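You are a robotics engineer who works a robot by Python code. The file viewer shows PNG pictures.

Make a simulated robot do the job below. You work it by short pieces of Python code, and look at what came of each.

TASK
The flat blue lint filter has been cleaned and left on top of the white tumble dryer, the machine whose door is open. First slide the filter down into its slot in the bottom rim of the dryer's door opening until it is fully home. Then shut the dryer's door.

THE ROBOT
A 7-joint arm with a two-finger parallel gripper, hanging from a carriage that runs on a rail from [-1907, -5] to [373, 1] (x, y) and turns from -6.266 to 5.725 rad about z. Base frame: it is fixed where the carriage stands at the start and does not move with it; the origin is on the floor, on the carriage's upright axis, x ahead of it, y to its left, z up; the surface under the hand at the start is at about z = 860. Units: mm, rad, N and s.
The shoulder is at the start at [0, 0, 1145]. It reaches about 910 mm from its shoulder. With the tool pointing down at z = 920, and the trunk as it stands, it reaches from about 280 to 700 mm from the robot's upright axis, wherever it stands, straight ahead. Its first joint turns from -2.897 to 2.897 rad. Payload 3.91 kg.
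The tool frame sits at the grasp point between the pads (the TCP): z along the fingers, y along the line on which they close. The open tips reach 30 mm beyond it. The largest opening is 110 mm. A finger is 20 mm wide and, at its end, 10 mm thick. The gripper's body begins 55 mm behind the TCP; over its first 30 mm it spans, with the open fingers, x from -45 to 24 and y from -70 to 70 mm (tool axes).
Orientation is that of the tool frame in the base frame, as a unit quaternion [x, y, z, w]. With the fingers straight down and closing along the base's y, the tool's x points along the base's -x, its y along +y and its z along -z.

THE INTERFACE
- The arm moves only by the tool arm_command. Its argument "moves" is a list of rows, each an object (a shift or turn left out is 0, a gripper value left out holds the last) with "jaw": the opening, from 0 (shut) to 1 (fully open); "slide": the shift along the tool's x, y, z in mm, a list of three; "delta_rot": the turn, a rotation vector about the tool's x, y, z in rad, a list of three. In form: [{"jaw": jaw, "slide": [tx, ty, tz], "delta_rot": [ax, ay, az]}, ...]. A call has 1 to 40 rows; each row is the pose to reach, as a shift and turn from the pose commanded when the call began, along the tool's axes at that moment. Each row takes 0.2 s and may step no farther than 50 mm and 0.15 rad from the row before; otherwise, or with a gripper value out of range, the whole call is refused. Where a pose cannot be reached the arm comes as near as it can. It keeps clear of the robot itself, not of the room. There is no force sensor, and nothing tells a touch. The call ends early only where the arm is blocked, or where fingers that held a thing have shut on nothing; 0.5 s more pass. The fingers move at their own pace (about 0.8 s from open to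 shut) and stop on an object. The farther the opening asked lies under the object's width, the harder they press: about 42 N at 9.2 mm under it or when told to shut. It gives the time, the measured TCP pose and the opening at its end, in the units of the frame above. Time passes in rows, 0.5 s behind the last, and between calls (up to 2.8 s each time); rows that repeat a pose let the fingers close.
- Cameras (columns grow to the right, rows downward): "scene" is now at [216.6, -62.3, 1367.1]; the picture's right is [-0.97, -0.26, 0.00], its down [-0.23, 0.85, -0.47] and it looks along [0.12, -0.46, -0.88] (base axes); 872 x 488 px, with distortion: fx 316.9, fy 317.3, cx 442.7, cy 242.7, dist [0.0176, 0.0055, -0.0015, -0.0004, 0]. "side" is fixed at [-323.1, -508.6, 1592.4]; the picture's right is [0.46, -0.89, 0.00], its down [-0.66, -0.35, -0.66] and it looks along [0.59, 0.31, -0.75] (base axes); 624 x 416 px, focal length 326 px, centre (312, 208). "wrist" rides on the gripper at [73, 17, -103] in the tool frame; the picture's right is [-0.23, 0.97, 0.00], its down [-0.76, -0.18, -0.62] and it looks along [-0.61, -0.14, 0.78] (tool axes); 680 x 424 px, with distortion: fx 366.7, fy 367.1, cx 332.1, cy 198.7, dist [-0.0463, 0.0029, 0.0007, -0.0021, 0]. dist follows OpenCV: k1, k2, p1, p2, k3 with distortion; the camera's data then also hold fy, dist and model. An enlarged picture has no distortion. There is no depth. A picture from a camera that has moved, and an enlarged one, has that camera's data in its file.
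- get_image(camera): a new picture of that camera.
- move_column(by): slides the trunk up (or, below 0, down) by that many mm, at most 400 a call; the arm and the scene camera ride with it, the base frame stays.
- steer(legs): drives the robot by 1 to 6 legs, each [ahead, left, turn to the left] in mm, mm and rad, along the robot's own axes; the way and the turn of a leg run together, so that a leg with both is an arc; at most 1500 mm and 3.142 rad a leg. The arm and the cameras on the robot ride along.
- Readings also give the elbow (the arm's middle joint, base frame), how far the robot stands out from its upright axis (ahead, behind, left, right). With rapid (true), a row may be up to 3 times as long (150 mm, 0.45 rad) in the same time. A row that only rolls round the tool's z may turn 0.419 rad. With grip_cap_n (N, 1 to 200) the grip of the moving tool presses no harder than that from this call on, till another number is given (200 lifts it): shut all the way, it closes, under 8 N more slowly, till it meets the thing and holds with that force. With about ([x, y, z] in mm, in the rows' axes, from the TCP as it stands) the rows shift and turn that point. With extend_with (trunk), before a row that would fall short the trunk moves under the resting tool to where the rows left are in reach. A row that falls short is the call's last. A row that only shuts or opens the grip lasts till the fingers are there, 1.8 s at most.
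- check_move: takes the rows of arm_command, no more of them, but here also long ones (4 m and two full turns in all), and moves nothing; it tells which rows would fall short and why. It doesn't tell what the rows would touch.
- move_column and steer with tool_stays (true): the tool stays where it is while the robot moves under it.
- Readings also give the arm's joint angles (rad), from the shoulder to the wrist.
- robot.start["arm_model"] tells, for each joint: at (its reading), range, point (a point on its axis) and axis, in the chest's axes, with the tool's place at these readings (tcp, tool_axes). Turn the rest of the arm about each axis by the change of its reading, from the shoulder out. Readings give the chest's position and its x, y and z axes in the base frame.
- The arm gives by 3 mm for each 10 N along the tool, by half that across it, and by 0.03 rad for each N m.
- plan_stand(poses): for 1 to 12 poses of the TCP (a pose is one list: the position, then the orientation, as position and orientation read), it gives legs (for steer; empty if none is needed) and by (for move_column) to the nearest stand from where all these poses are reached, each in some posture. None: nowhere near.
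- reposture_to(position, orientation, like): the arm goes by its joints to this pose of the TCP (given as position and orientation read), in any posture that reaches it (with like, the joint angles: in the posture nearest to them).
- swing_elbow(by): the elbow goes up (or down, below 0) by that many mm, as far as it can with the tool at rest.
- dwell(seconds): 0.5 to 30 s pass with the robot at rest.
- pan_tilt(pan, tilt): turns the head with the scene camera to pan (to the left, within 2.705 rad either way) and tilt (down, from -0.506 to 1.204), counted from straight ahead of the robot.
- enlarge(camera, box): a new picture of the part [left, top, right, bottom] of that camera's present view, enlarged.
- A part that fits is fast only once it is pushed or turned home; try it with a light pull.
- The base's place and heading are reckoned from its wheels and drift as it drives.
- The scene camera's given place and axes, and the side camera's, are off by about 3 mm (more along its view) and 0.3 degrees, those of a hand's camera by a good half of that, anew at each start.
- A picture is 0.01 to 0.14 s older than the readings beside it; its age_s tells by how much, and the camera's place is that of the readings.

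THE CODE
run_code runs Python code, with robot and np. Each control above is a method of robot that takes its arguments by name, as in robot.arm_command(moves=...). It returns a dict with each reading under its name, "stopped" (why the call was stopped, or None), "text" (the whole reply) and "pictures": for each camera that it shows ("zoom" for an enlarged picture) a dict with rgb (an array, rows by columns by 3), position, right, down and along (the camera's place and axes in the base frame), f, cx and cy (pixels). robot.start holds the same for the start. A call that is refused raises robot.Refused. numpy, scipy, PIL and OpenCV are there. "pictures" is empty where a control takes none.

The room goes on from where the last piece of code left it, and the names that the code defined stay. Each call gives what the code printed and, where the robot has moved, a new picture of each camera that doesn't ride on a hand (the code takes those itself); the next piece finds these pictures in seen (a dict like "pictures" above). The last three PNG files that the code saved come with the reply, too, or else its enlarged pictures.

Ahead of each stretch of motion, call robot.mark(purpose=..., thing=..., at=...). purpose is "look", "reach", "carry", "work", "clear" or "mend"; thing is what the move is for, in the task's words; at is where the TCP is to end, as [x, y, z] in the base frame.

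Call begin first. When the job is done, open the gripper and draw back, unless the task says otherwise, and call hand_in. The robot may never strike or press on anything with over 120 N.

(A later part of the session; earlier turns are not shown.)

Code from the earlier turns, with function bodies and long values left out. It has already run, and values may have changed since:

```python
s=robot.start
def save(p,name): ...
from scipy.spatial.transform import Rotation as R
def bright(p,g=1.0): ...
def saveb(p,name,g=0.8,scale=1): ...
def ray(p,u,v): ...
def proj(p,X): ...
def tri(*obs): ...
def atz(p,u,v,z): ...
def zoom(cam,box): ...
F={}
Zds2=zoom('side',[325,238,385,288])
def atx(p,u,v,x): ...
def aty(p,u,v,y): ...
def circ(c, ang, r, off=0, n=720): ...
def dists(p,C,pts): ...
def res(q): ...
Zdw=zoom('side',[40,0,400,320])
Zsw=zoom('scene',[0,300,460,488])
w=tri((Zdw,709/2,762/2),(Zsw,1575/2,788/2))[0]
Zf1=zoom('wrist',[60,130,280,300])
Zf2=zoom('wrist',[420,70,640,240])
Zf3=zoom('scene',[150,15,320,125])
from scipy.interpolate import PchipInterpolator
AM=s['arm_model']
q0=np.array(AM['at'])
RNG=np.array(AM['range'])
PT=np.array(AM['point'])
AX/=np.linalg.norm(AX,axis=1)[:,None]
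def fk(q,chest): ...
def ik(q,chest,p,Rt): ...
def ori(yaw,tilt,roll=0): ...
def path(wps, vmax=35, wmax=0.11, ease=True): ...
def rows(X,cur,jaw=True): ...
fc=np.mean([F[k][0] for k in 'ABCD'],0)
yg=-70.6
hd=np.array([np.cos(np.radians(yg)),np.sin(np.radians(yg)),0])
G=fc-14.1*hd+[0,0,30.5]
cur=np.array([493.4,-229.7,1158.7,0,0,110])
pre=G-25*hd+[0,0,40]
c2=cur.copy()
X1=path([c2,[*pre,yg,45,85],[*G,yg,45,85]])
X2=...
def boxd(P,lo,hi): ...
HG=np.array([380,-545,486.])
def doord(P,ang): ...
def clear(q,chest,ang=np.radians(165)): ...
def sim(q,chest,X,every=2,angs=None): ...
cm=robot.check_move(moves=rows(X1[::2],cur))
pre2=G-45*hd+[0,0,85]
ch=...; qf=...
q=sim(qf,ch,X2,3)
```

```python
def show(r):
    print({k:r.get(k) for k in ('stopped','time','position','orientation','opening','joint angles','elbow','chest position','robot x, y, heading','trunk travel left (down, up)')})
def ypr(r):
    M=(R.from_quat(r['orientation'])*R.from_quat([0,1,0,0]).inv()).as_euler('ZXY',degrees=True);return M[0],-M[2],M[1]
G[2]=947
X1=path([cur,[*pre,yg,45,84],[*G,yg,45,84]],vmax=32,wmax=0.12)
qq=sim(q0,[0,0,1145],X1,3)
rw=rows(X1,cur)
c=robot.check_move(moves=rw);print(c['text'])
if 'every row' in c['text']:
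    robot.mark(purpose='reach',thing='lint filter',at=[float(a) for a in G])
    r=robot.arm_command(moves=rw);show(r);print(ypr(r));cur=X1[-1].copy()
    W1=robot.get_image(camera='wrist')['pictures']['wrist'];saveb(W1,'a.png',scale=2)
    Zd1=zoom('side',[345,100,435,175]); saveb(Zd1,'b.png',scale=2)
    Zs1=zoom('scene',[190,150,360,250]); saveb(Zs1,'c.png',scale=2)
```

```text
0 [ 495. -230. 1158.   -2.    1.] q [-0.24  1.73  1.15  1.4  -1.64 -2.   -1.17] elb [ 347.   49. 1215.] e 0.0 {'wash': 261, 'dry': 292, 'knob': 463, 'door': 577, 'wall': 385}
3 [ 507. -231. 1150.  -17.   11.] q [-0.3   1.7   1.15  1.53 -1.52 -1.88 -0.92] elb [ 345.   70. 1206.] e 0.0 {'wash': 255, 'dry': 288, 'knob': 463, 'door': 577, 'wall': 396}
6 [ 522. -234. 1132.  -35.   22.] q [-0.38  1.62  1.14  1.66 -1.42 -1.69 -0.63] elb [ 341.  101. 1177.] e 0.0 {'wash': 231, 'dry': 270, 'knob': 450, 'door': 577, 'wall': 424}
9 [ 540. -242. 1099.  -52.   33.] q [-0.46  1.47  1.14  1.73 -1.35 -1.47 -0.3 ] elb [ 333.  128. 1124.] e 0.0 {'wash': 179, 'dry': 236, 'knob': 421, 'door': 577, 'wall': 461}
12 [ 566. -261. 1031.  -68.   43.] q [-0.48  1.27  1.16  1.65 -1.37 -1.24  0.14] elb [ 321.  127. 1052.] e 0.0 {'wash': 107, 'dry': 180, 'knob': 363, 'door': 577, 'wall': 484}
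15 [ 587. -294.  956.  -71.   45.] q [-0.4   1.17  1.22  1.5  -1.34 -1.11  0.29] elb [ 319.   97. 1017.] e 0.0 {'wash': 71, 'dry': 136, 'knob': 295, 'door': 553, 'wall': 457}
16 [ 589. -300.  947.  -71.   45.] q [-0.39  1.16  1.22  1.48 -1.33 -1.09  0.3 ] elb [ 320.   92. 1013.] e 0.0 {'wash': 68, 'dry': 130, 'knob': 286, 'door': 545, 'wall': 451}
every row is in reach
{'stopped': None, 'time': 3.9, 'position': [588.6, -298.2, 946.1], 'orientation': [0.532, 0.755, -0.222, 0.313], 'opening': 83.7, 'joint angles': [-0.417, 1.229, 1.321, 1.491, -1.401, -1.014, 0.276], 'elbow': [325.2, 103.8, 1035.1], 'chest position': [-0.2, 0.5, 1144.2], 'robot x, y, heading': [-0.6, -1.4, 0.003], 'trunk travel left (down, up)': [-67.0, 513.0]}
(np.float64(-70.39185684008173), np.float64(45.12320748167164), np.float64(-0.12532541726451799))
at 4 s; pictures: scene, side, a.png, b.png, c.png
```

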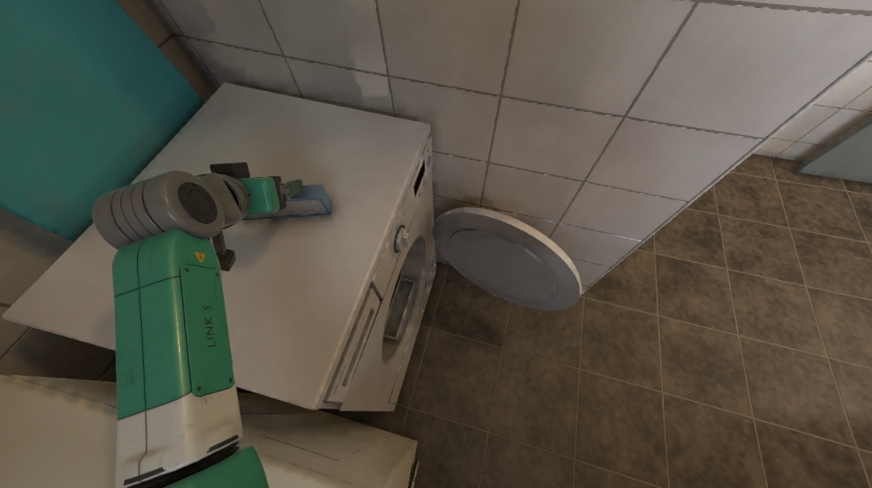

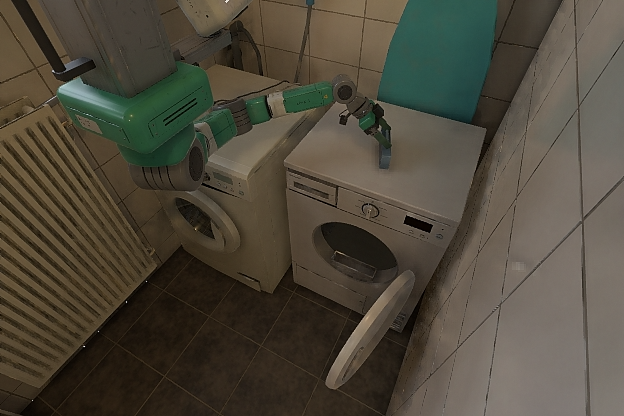

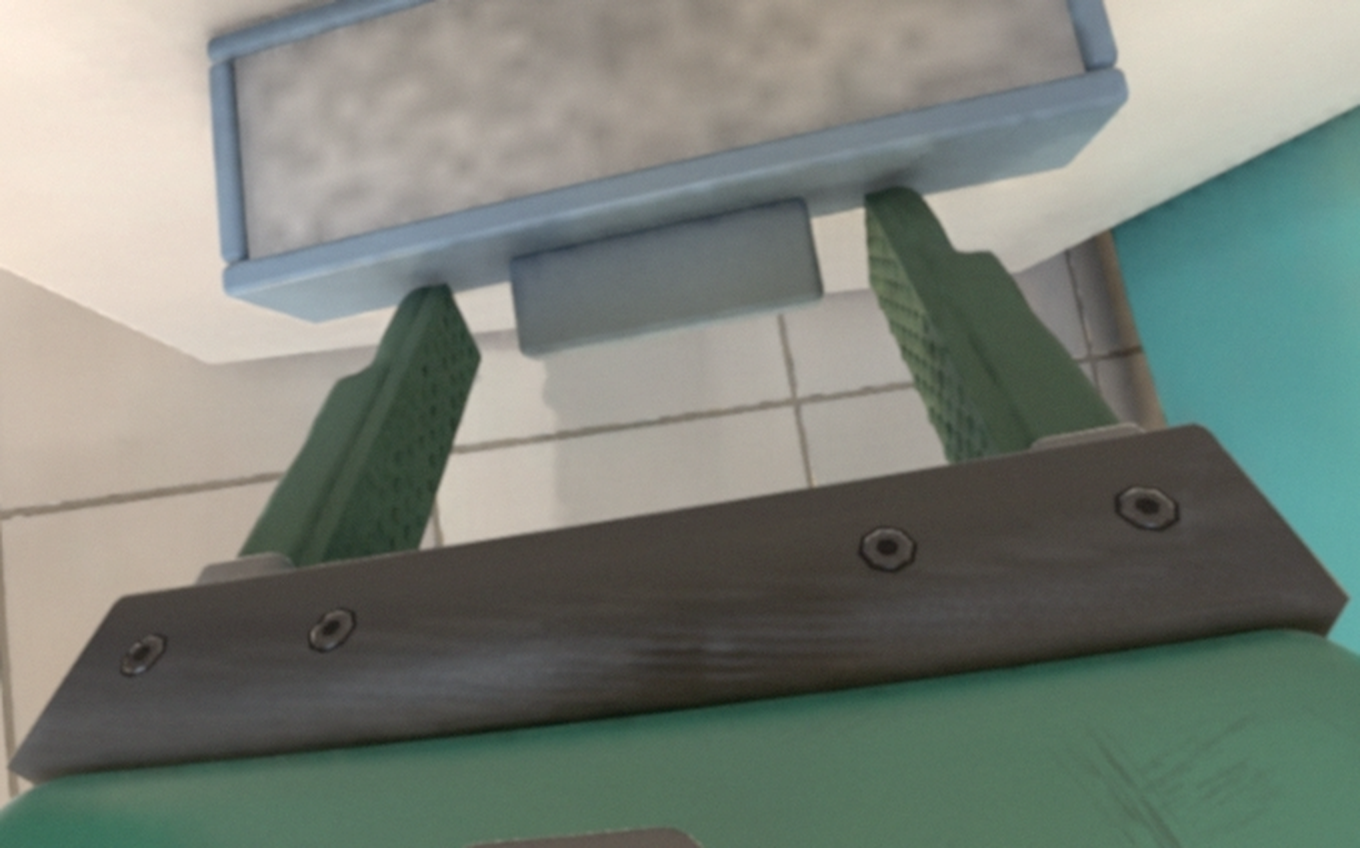

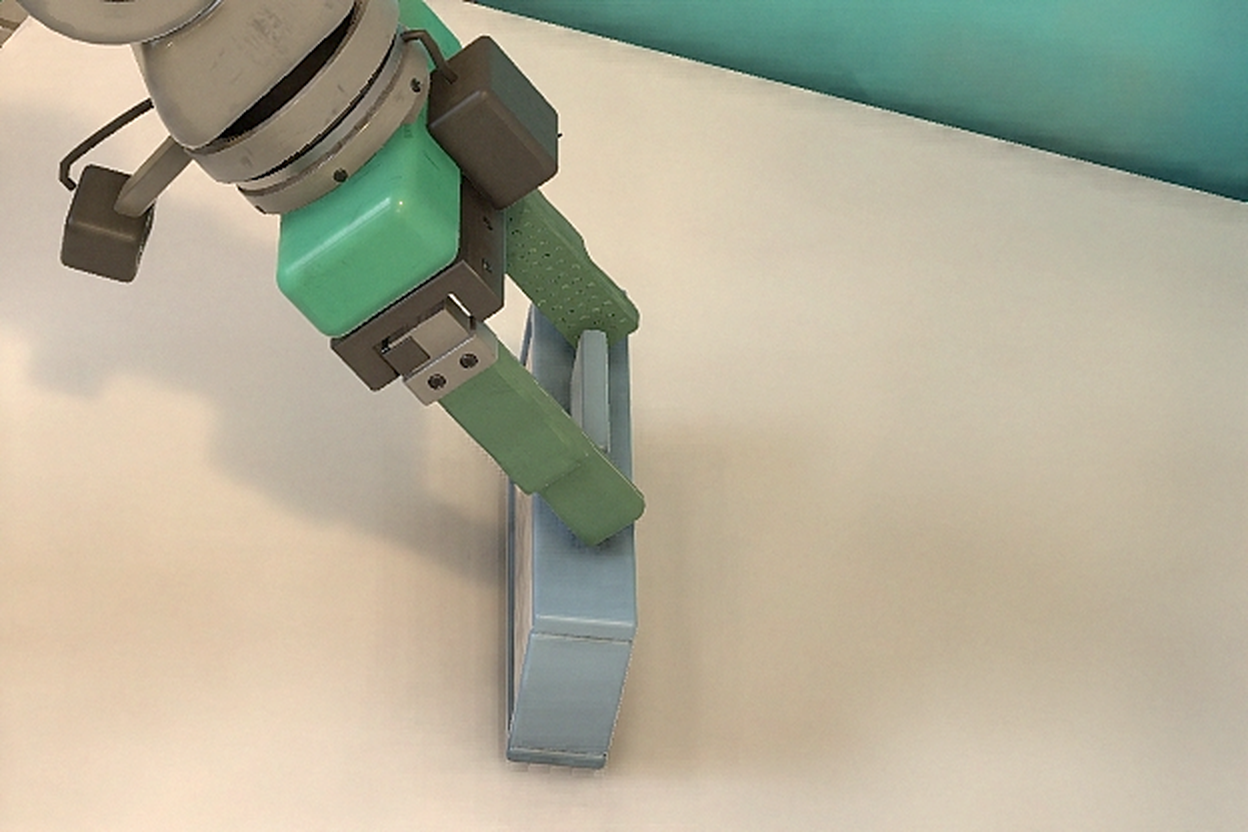

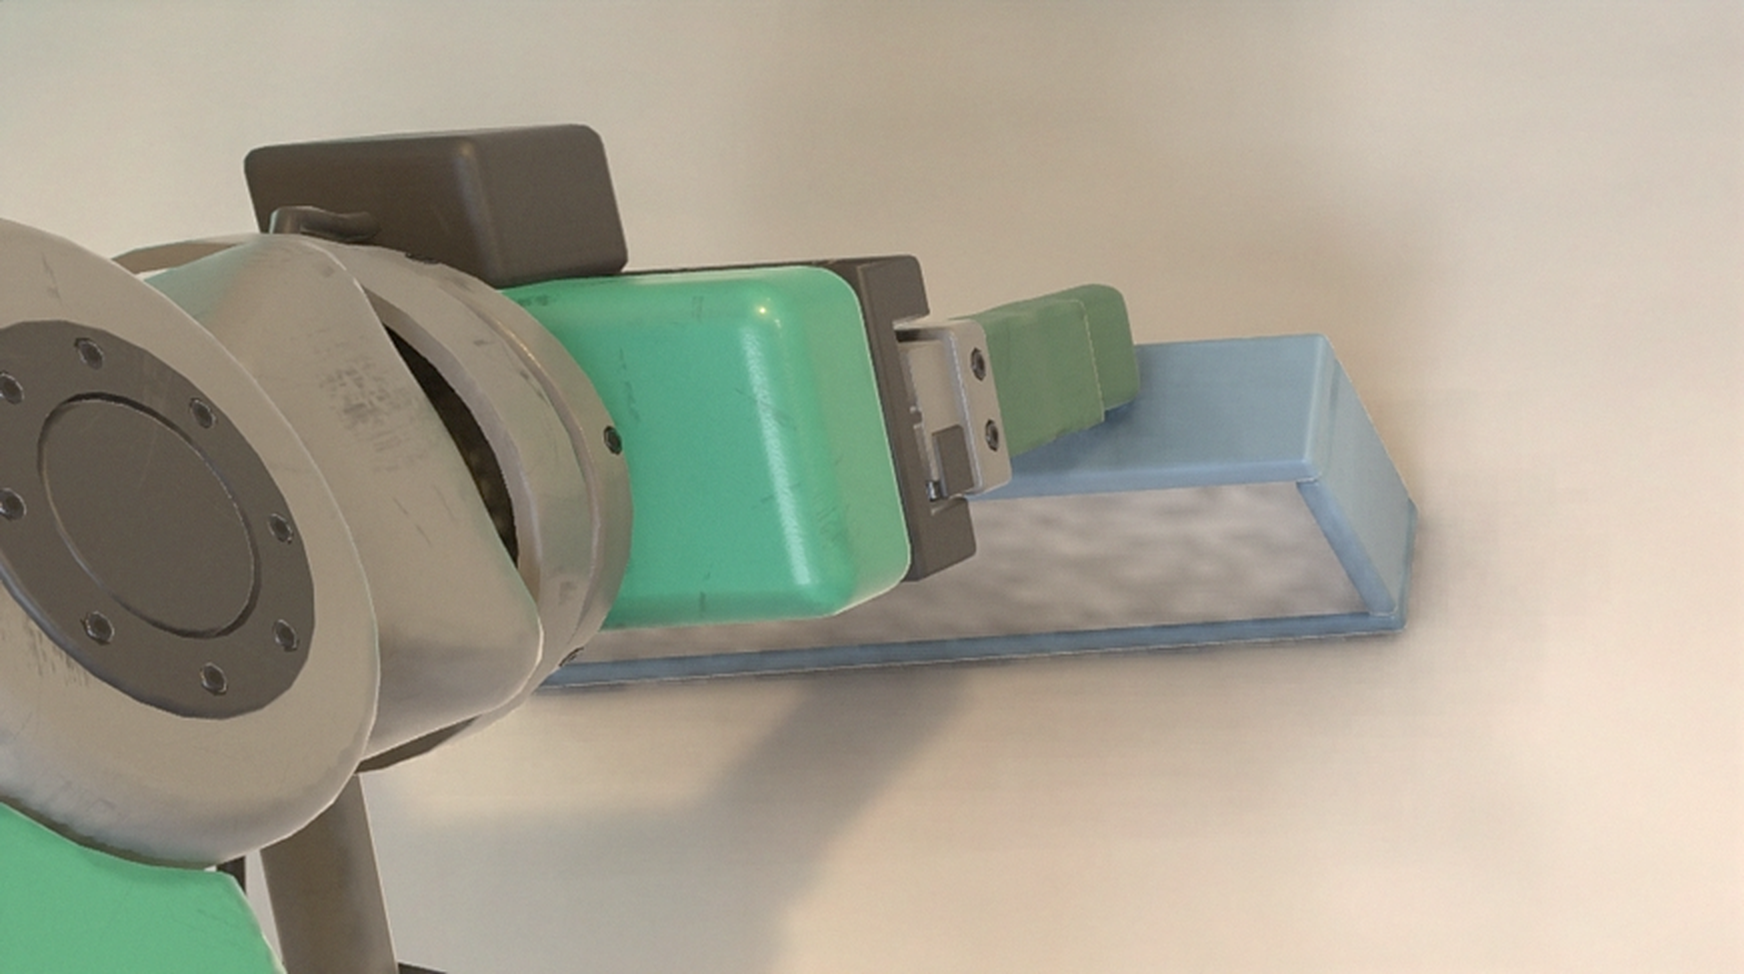

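```python
def swivel(q):
    P=fk(np.array(q),np.zeros(3))[2];w=P[5]/np.linalg.norm(P[5]);e=P[3]-w*(P[3]@w);dn=np.array([0,0,-1.]);dn-=w*(dn@w)
    return np.degrees(np.arctan2(np.cross(dn,e)@w,dn@e))
print(swivel(q0),swivel(qq),swivel(r['joint angles']))
for k,(u,v) in {'C':(224,293),'D':(1128,98),'B':(316,322),'A':(1066,167),'c':(520,353),'d':(823,297)}.items():
    print(k,proj(W1,F[k][0])[0]*2,(u,v))
robot.mark(purpose='reach',thing='lint filter',at=[float(a) for a in G])
r=robot.arm_command(moves=[{'jaw':0}]);show(r);print(ypr(r));cur[5]=0
W2=robot.get_image(camera='wrist')['pictures']['wrist'];saveb(W2,'a.png',scale=2)
Zd2=zoom('side',[345,100,435,175]); saveb(Zd2,'b.png',scale=2)
```

```text
76.5678659227979 59.824771428064615 66.4821665887716
C [230.048 288.193] (224, 293)
D [1121.267   98.48 ] (1128, 98)
B [321.118 319.098] (316, 322)
A [1065.263  162.746] (1066, 167)
c [524.531 348.517] (520, 353)
d [825.034 285.624] (823, 297)
{'stopped': None, 'time': 5.0, 'position': [588.5, -298.2, 946.1], 'orientation': [0.533, 0.755, -0.222, 0.312], 'opening': 59.2, 'joint angles': [-0.419, 1.229, 1.321, 1.491, -1.401, -1.014, 0.276], 'elbow': [325.2, 103.8, 1035.1], 'chest position': [-0.2, 0.5, 1144.2], 'robot x, y, heading': [-0.6, -1.4, 0.003], 'trunk travel left (down, up)': [-67.0, 513.0]}
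(np.float64(-70.50348580199396), np.float64(45.01157851975942), np.float64(-0.15046183893899906))
at 5 s; pictures: scene, side, a.png, b.png
```

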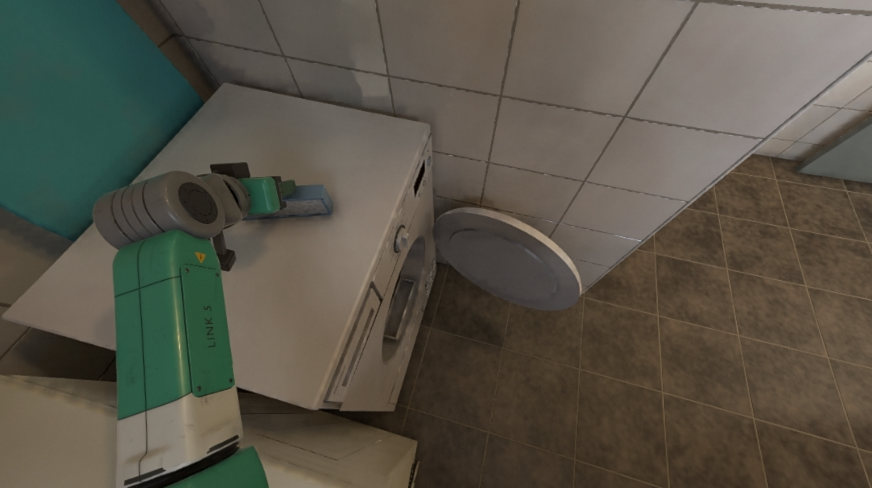

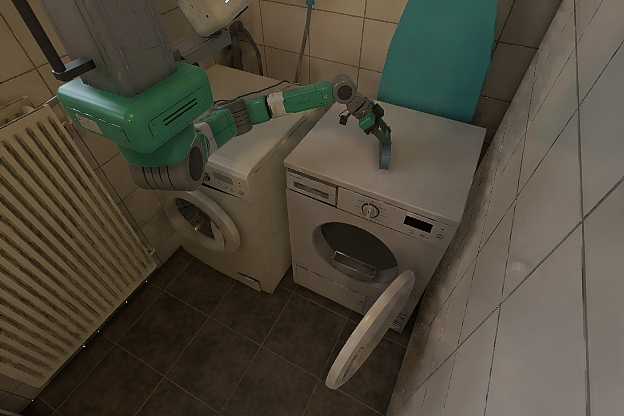

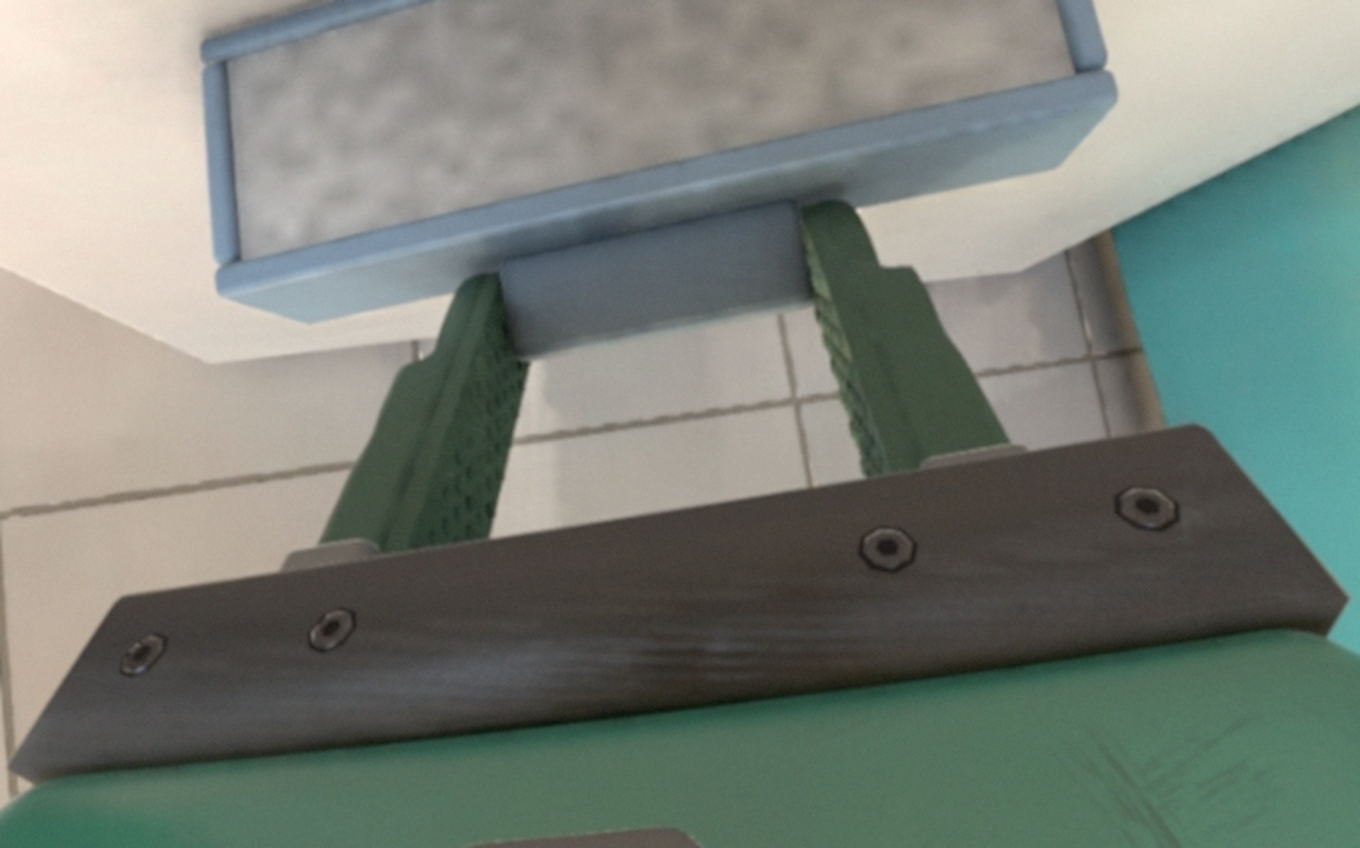

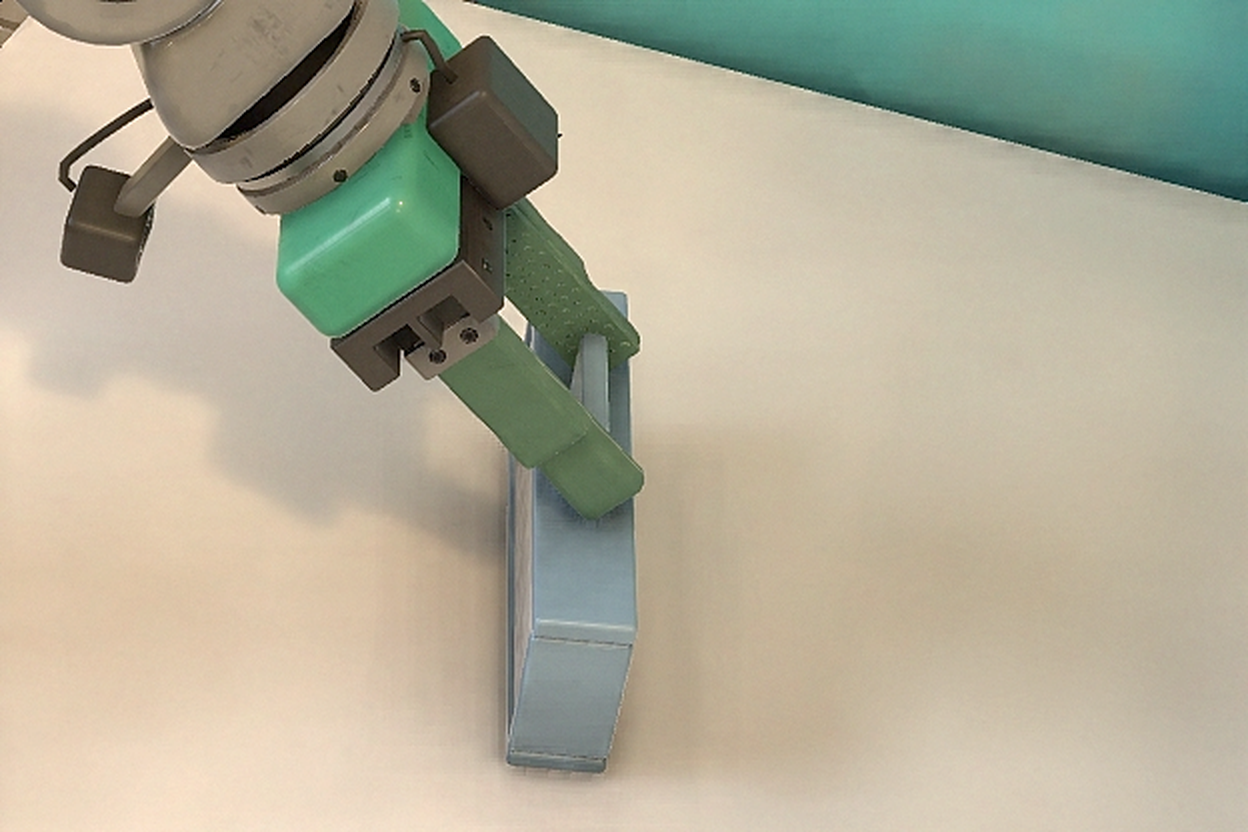

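```python
qn=np.array(r['joint angles'])
XA=path([cur,[G[0]-6,G[1],G[2]+32,yg,45,0],[530,-306,G[2]+50,-56,45,0],[432,-319,G[2]+50,-20,45,0]],vmax=32,wmax=0.11)
qa=sim(qn,[0,0,1145],XA,2)
c3=XA[-1]+[-150,0,-65,0,0,0]
XB=path([c3,[278,-319,830,-6,45,0],[282,-319,650,0,45,0],[290,-319,472,0,45,0]],vmax=40)
qb=sim(qa,[-150,0,1080],XB,2)
c4=XB[-1]+[130,0,0,0,0,0]
XC=path([c4,[420,-319,415,0,45,0]],vmax=20)
qc=sim(qb,[-20,0,1080],XC,1)
print(robot.check_move(moves=rows(XA,cur))['text'])
```

```text
0 [ 588. -300.  957.  -71.   45.] q [-0.41  1.24  1.31  1.49 -1.41 -1.03  0.27] elb [ 326.  103. 1040.] e 0.0 {'wash': 95, 'dry': 153, 'knob': 295, 'door': 551, 'wall': 451}
2 [ 563. -302.  991.  -66.   45.] q [-0.45  1.29  1.32  1.64 -1.33 -1.05  0.03] elb [ 326.  117. 1056.] e 0.0 {'wash': 110, 'dry': 175, 'knob': 308, 'door': 555, 'wall': 445}
4 [ 526. -307.  997.  -55.   45.] q [-0.48  1.3   1.37  1.85 -1.08 -1.1  -0.4 ] elb [ 323.  126. 1059.] e 0.0 {'wash': 113, 'dry': 182, 'knob': 293, 'door': 523, 'wall': 426}
6 [ 491. -311.  997.  -43.   45.] q [-0.46  1.3   1.39  2.01 -0.86 -1.25 -0.76] elb [ 326.  119. 1057.] e 0.0 {'wash': 111, 'dry': 177, 'knob': 282, 'door': 491, 'wall': 403}
8 [ 459. -315.  997.  -32.   45.] q [-0.39  1.3   1.41  2.1  -0.72 -1.46 -1.06] elb [ 333.   97. 1056.] e 0.0 {'wash': 110, 'dry': 163, 'knob': 275, 'door': 462, 'wall': 376}
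10 [ 436. -318.  997.  -22.   45.] q [-0.31  1.3   1.42  2.14 -0.64 -1.65 -1.27] elb [ 339.   69. 1056.] e 0.0 {'wash': 111, 'dry': 149, 'knob': 273, 'door': 442, 'wall': 351}
11 [ 432. -319.  997.  -20.   45.] q [-0.29  1.3   1.42  2.15 -0.63 -1.69 -1.31] elb [ 341.   63. 1056.] e 0.0 {'wash': 111, 'dry': 146, 'knob': 272, 'door': 438, 'wall': 345}
0 [ 281. -319.  920.  -18.   45.] q [-0.28  1.29  1.45  2.14 -0.6  -1.7  -1.35] elb [190.  59. 985.] e 0.0 {'wash': 69, 'dry': 176, 'knob': 273, 'door': 348, 'wall': 340}
2 [ 278. -319.  857.   -8.   45.] q [-0.24  1.2   1.57  2.08 -0.45 -1.76 -1.51] elb [182.  42. 953.] e 0.0 {'wash': 51, 'dry': 164, 'knob': 235, 'door': 281, 'wall': 316}
4 [ 278. -319.  780.   -3.   45.] q [-0.23  1.11  1.7   1.98 -0.31 -1.71 -1.61] elb [167.  34. 918.] e 0.0 {'wash': 46, 'dry': 164, 'knob': 199, 'door': 211, 'wall': 304}
6 [ 280. -319.  704.   -1.   45.] q [-0.21  1.02  1.8   1.83 -0.2  -1.62 -1.69] elb [150.  27. 887.] e 0.0 {'wash': 56, 'dry': 173, 'knob': 179, 'door': 150, 'wall': 297}
8 [ 283. -319.  627.    0.   45.] q [-0.18  0.94  1.88  1.66 -0.12 -1.48 -1.76] elb [132.  16. 861.] e 0.0 {'wash': 75, 'dry': 188, 'knob': 176, 'door': 109, 'wall': 296}
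10 [ 286. -319.  550.    0.   45.] q [-0.12  0.86  1.92  1.43 -0.04 -1.32 -1.83] elb [113.  -4. 838.] e 0.0 {'wash': 98, 'dry': 199, 'knob': 183, 'door': 100, 'wall': 296}
12 [ 289. -319.  485.    0.   45.] q [-0.01  0.78  1.9   1.17  0.01 -1.17 -1.9 ] elb [ 92. -33. 819.] e 0.0 {'wash': 127, 'dry': 195, 'knob': 205, 'door': 101, 'wall': 296}
13 [ 290. -319.  472.    0.   45.] q [ 0.02  0.77  1.89  1.11  0.01 -1.13 -1.91] elb [ 87. -41. 816.] e 0.0 {'wash': 135, 'dry': 195, 'knob': 210, 'door': 101, 'wall': 296}
0 [ 420. -319.  466.    0.   45.] q [ 0.04  0.76  1.89  1.07  0.02 -1.11 -1.92] elb [215. -45. 814.] e 0.0 {'wash': 36, 'dry': 65, 'knob': 113, 'door': 135, 'wall': 296}
1 [ 420. -319.  453.    0.   45.] q [ 0.08  0.75  1.87  1.01  0.02 -1.07 -1.94] elb [209. -54. 811.] e 0.0 {'wash': 47, 'dry': 65, 'knob': 120, 'door': 135, 'wall': 296}
2 [ 420. -319.  434.    0.   45.] q [ 0.15  0.72  1.85  0.9   0.03 -1.01 -1.97] elb [200. -69. 807.] e 0.0 {'wash': 64, 'dry': 65, 'knob': 129, 'door': 135, 'wall': 296}
3 [ 420. -319.  421.    0.   45.] q [ 0.2   0.71  1.83  0.81  0.03 -0.97 -2.  ] elb [193. -81. 804.] e 0.0 {'wash': 78, 'dry': 65, 'knob': 136, 'door': 135, 'wall': 296}
4 [ 420. -319.  415.    0.   45.] q [ 0.24  0.7   1.82  0.76  0.03 -0.94 -2.01] elb [188. -88. 803.] e 0.0 {'wash': 87, 'dry': 65, 'knob': 138, 'door': 135, 'wall': 296}
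every row is in reach
at 5 s; pictures: scene, side
```

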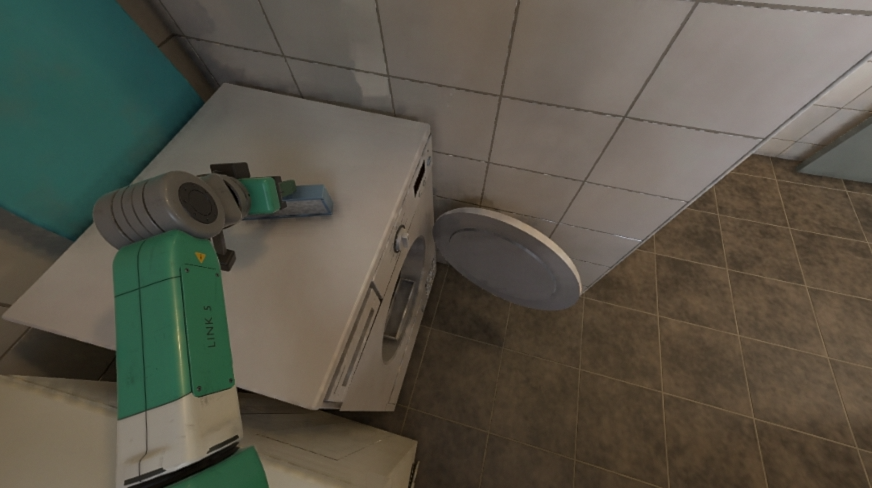

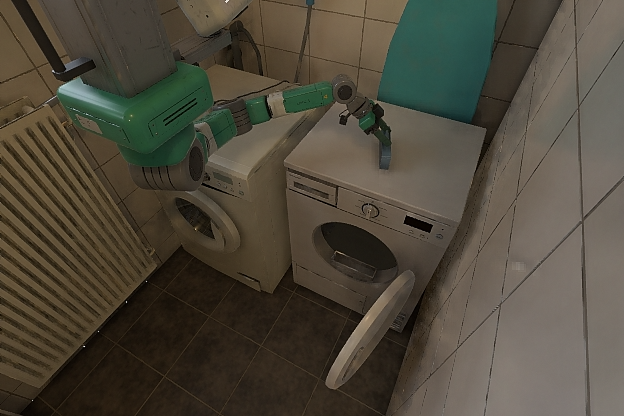

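```python
robot.mark(purpose='carry',thing='lint filter',at=[282,-319,997])
r=robot.arm_command(moves=rows(XA,cur,jaw=False));show(r);print(ypr(r));cur=XA[-1].copy()
if r['stopped'] is None and r['opening']>55:
    r=robot.steer(legs=[[-150,0,0]]);show(r);print(ypr(r));print(r['text'])
W3=robot.get_image(camera='wrist')['pictures']['wrist'];saveb(W3,'a.png',scale=2)
```

```text
{'stopped': None, 'time': 7.8, 'position': [432.4, -317.1, 998.5], 'orientation': [0.159, 0.91, -0.066, 0.377], 'opening': 59.2, 'joint angles': [-0.295, 1.3, 1.417, 2.15, -0.635, -1.693, -1.306], 'elbow': [342.2, 66.5, 1056.3], 'chest position': [-0.2, 0.2, 1144.2], 'robot x, y, heading': [-0.6, -1.4, 0.003], 'trunk travel left (down, up)': [-67.0, 513.0]}
(np.float64(-19.827499336970536), np.float64(45.009400562315605), np.float64(-0.013409009335697069))
{'stopped': None, 'time': 9.4, 'position': [281.2, -316.4, 997.8], 'orientation': [0.16, 0.91, -0.066, 0.377], 'opening': 59.2, 'joint angles': [-0.297, 1.3, 1.415, 2.154, -0.635, -1.693, -1.304], 'elbow': [188.4, 64.8, 1056.3], 'chest position': [-151.6, -0.3, 1143.6], 'robot x, y, heading': [-149.5, -2.2, 0.004], 'trunk travel left (down, up)': [-66.0, 514.0]}
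(np.float64(-19.93177610314584), np.float64(45.00182280356826), np.float64(0.02978829585428002))
time: 9.4
position: [281.2, -316.4, 997.8]
orientation: [0.16, 0.91, -0.066, 0.377]
opening: 59.2
joint angles: [-0.297, 1.3, 1.415, 2.154, -0.635, -1.693, -1.304]
elbow: [188.4, 64.8, 1056.3]
trunk travel left (down, up): [-66.0, 514.0]
robot x, y, heading: [-149.5, -2.2, 0.004]
stands out: [471.0, 94.0, 136.0, 363.0]
chest position: [-151.6, -0.3, 1143.6]
chest axes: [[1.0, 0.0, -0.0003], [0.0, 1.0, 0.0], [0.0003, 0.0, 1.0]]
head pan, tilt: [-1.309, 1.08]
at 9 s; pictures: scene, side, a.png
```

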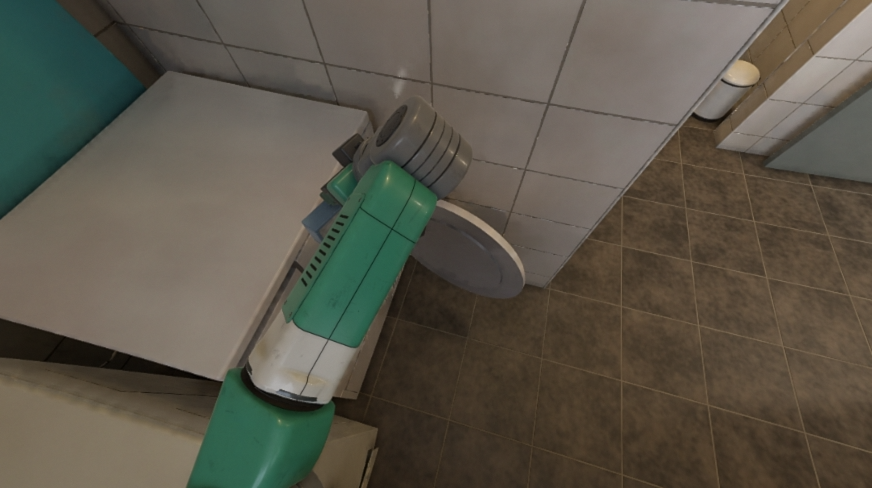

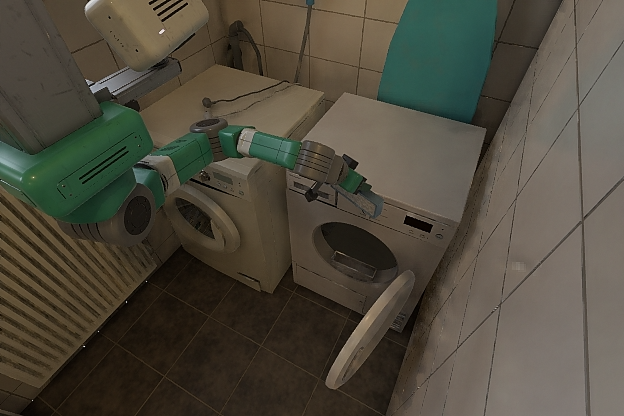

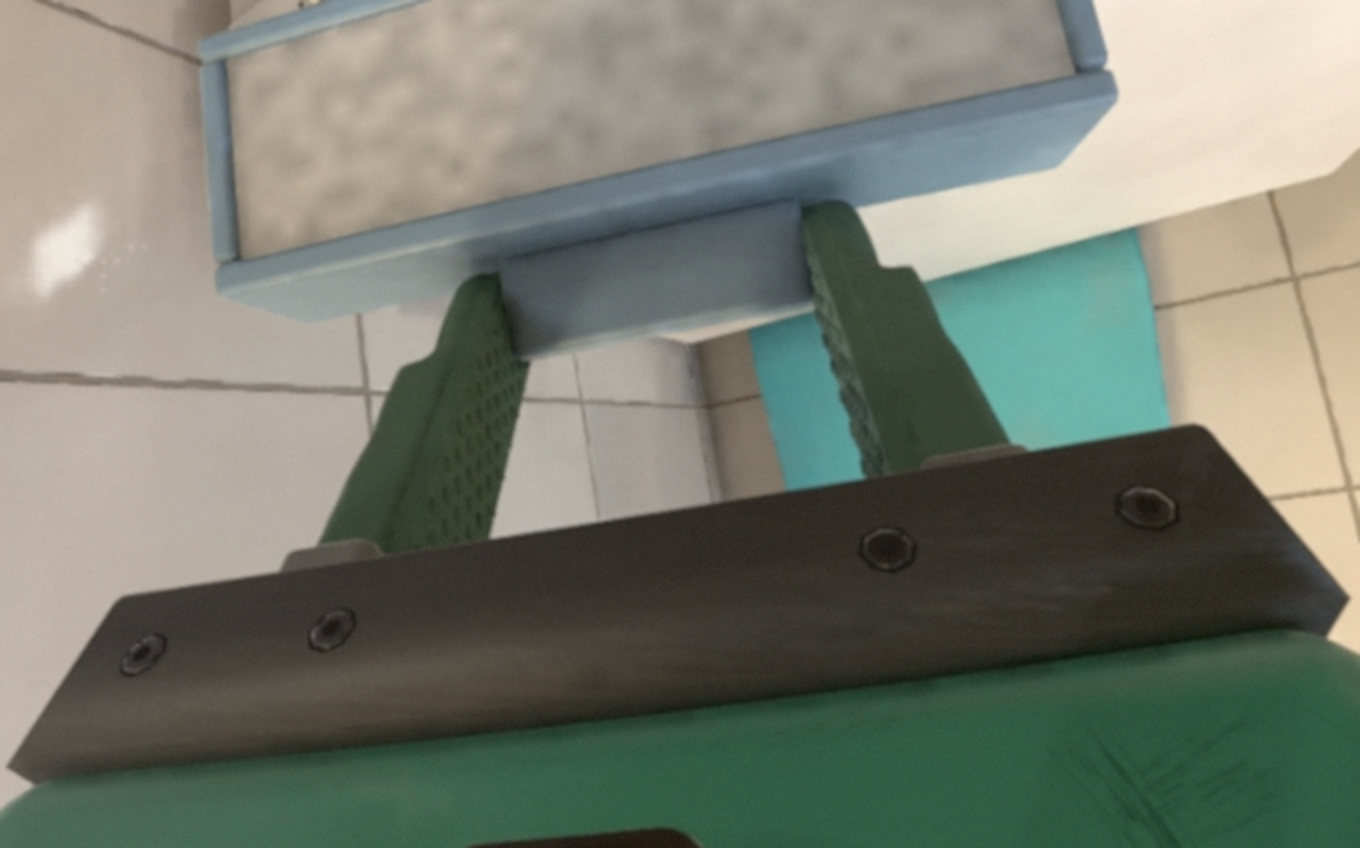

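```python
robot.mark(purpose='carry',thing='lint filter',at=[290,-319,472])
r=robot.move_column(by=-64);show(r)
cur=XA[-1]+[-150.5,0.5,-64,0,0,0]
XB=path([cur,[279,-319,830,-6,45,0],[282,-319,650,0,45,0],[290,-319.5,472,0,45,0]],vmax=42)
rw=rows(XB,cur,jaw=False)
c=robot.check_move(moves=rw);print(c['text'])
if 'every row' in c['text'] and r['stopped'] is None and np.linalg.norm(np.array(r['position'])-cur[:3])<6:
    r=robot.arm_command(moves=rw);show(r);print(ypr(r));cur=XB[-1].copy()
W4=robot.get_image(camera='wrist')['pictures']['wrist'];saveb(W4,'a.png',scale=2)
sc=robot.get_image(camera='scene')['pictures']['scene']
u,v=proj(sc,[380,-319,400])[0]
Zs4=zoom('scene',[int(u-72),int(v-45),int(u+72),int(v+45)]);saveb(Zs4,'b.png',scale=2)
Zd4=zoom('side',[290,220,410,320]);saveb(Zd4,'c.png',scale=2)
```

```text
{'stopped': None, 'time': 10.8, 'position': [281.2, -316.3, 934.1], 'orientation': [0.161, 0.91, -0.067, 0.377], 'opening': 59.2, 'joint angles': [-0.297, 1.295, 1.417, 2.152, -0.63, -1.691, -1.3], 'elbow': [185.6, 62.4, 993.5], 'chest position': [-151.4, -0.5, 1081.5], 'robot x, y, heading': [-152.1, 2.0, 0.004], 'trunk travel left (down, up)': [-2.0, 578.0]}
every row is in reach
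{'stopped': None, 'time': 14.1, 'position': [287.5, -317.6, 473.5], 'orientation': [-0.001, 0.924, 0.002, 0.381], 'opening': 59.2, 'joint angles': [0.012, 0.764, 1.89, 1.121, 0.016, -1.136, -1.904], 'elbow': [86.2, -38.5, 816.2], 'chest position': [-152.7, -0.2, 1081.4], 'robot x, y, heading': [-152.1, 2.0, 0.004], 'trunk travel left (down, up)': [-2.0, 578.0]}
(np.float64(0.19340719358135264), np.float64(44.81668060705904), np.float64(0.16828410337064595))
at 14 s; pictures: scene, side, a.png, b.png, c.png
```

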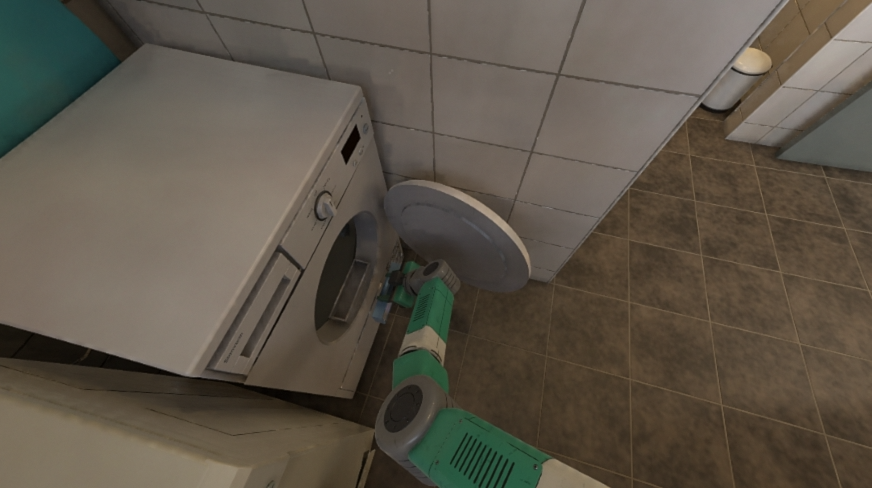

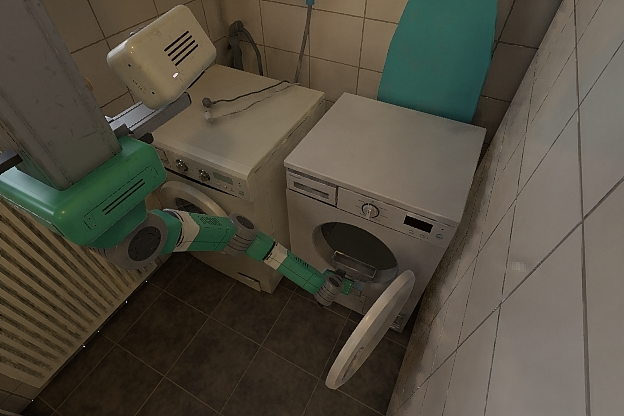

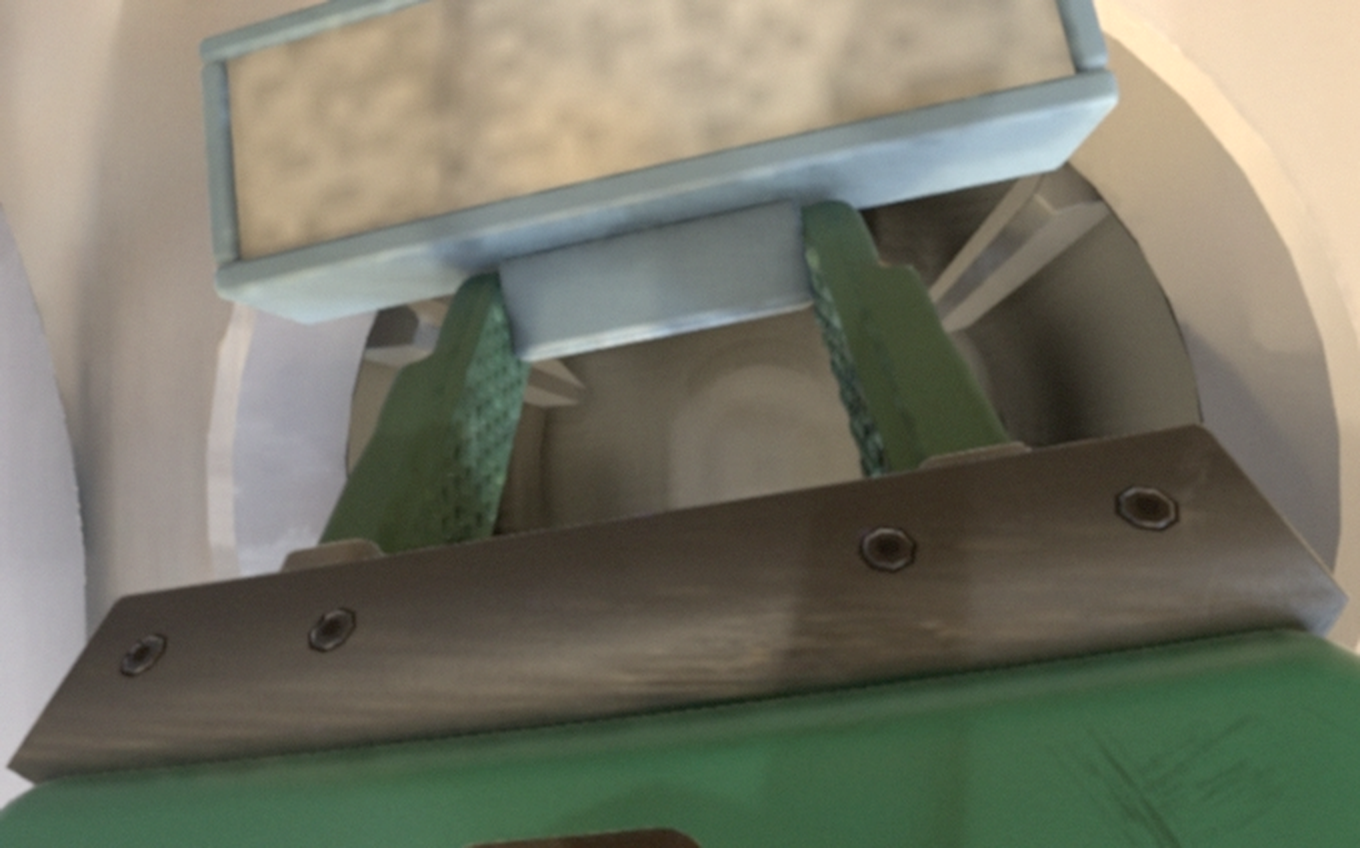

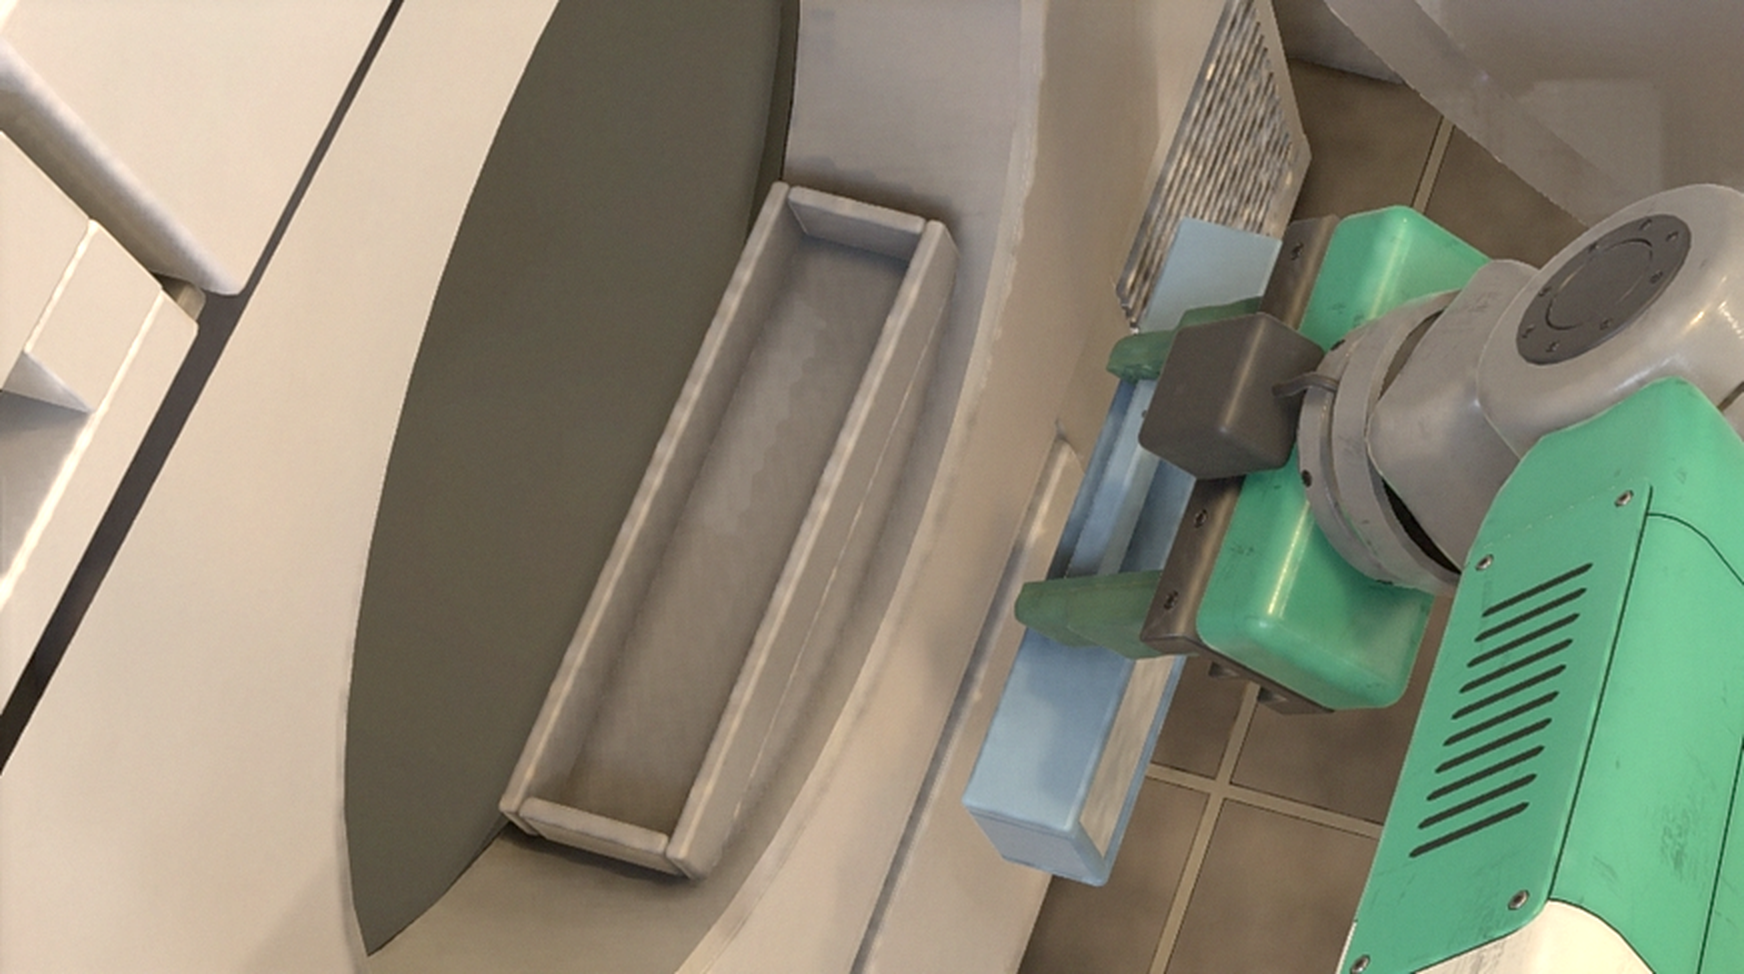

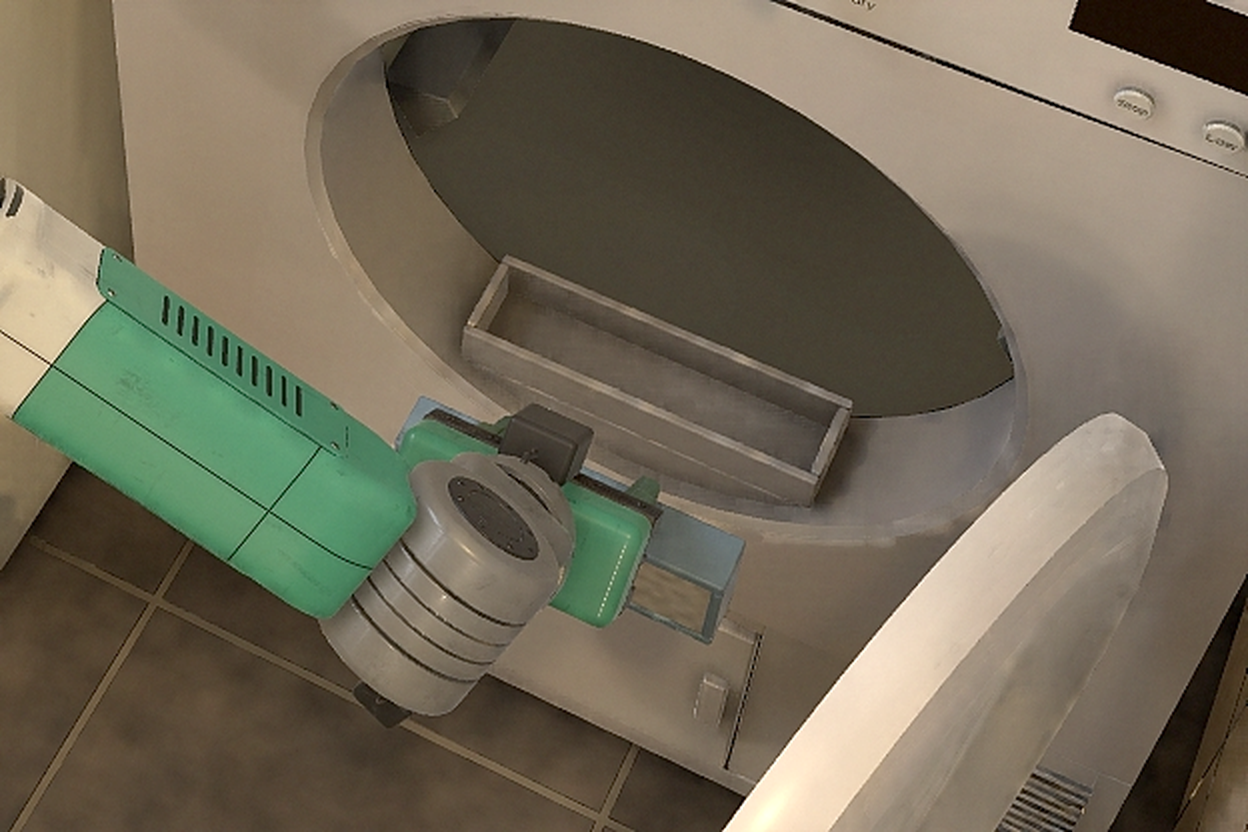

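```python
T={}
T['i_bm']=tri((Zs4,789/2,199/2),(Zds2,487,257.5))
T['i_fm']=tri((Zs4,922/2,232/2),(Zds2,457.5,322.5))
T['i_fp']=tri((Zs4,670/2,836/2),(Zds2,123,177))
T['i_bp']=tri((Zs4,526/2,796/2),(Zds2,156,115.5))
T['o_bm']=tri((Zs4,775/2,181/2),(Zds2,498,252.5))
T['o_fm']=tri((Zs4,944/2,223/2),(Zds2,463.5,331.5))
T['o_fp']=tri((Zs4,682/2,860/2),(Zds2,110.5,177.5))
T['o_bp']=tri((Zs4,499/2,806/2),(Zds2,152,105))
for k,v in T.items(): print(k,v)
slot=np.mean([v[0] for v in T.values()],0);print(slot)
f1=tri((Zs4,1183/2,217/2),(Zd4,745/2,541/2));f2=tri((Zs4,963/2,799/2),(Zd4,422/2,396/2))
print(f1,f2)
zf=(f1[0][2]+f2[0][2])/2
f3=atz(Zs4,1075/2,828/2,zf);f4=atz(Zd4,722/2,588/2,zf);print(f3,f4)
print('bottom',atz(Zs4,1104/2,886/2,zf-56),atz(Zs4,1001/2,859/2,zf-56),atz(Zd4,709/2,644/2,zf-56))
fcen=(f1[0]+f2[0]+f3+f4)/4;print(fcen,fcen-r['position'],slot-fcen)
```

```text
i_bm (array([ 455.586, -413.305,  360.774]), [1.9, 1.9])
i_fm (array([ 412.434, -413.186,  361.321]), [1.8, 1.8])
i_fp (array([ 412.934, -224.443,  360.56 ]), [1.6, 1.6])
i_bp (array([ 455.206, -224.149,  362.54 ]), [1.7, 1.7])
o_bm (array([ 461.513, -417.525,  360.838]), [1.5, 1.5])
o_fm (array([ 407.278, -417.539,  362.859]), [2.6, 2.6])
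o_fp (array([ 406.753, -219.086,  363.799]), [2.5, 2.5])
o_bp (array([ 460.944, -219.473,  362.324]), [1.3, 1.3])
[ 434.081 -318.588  361.877]
(array([ 314.23 , -404.929,  444.684]), [1.8, 1.8]) (array([ 313.736, -237.448,  446.438]), [1.5, 1.5])
[ 282.809 -237.122  445.561] [ 288.251 -405.121  445.561]
bottom [ 284.241 -235.951  389.561] [ 313.176 -235.642  389.561] [ 288.078 -405.424  389.561]
[ 299.757 -321.155  445.561] [ 12.257  -3.555 -27.939] [134.324   2.567 -83.684]
at 14 s; pictures: none, as the robot has not moved
```

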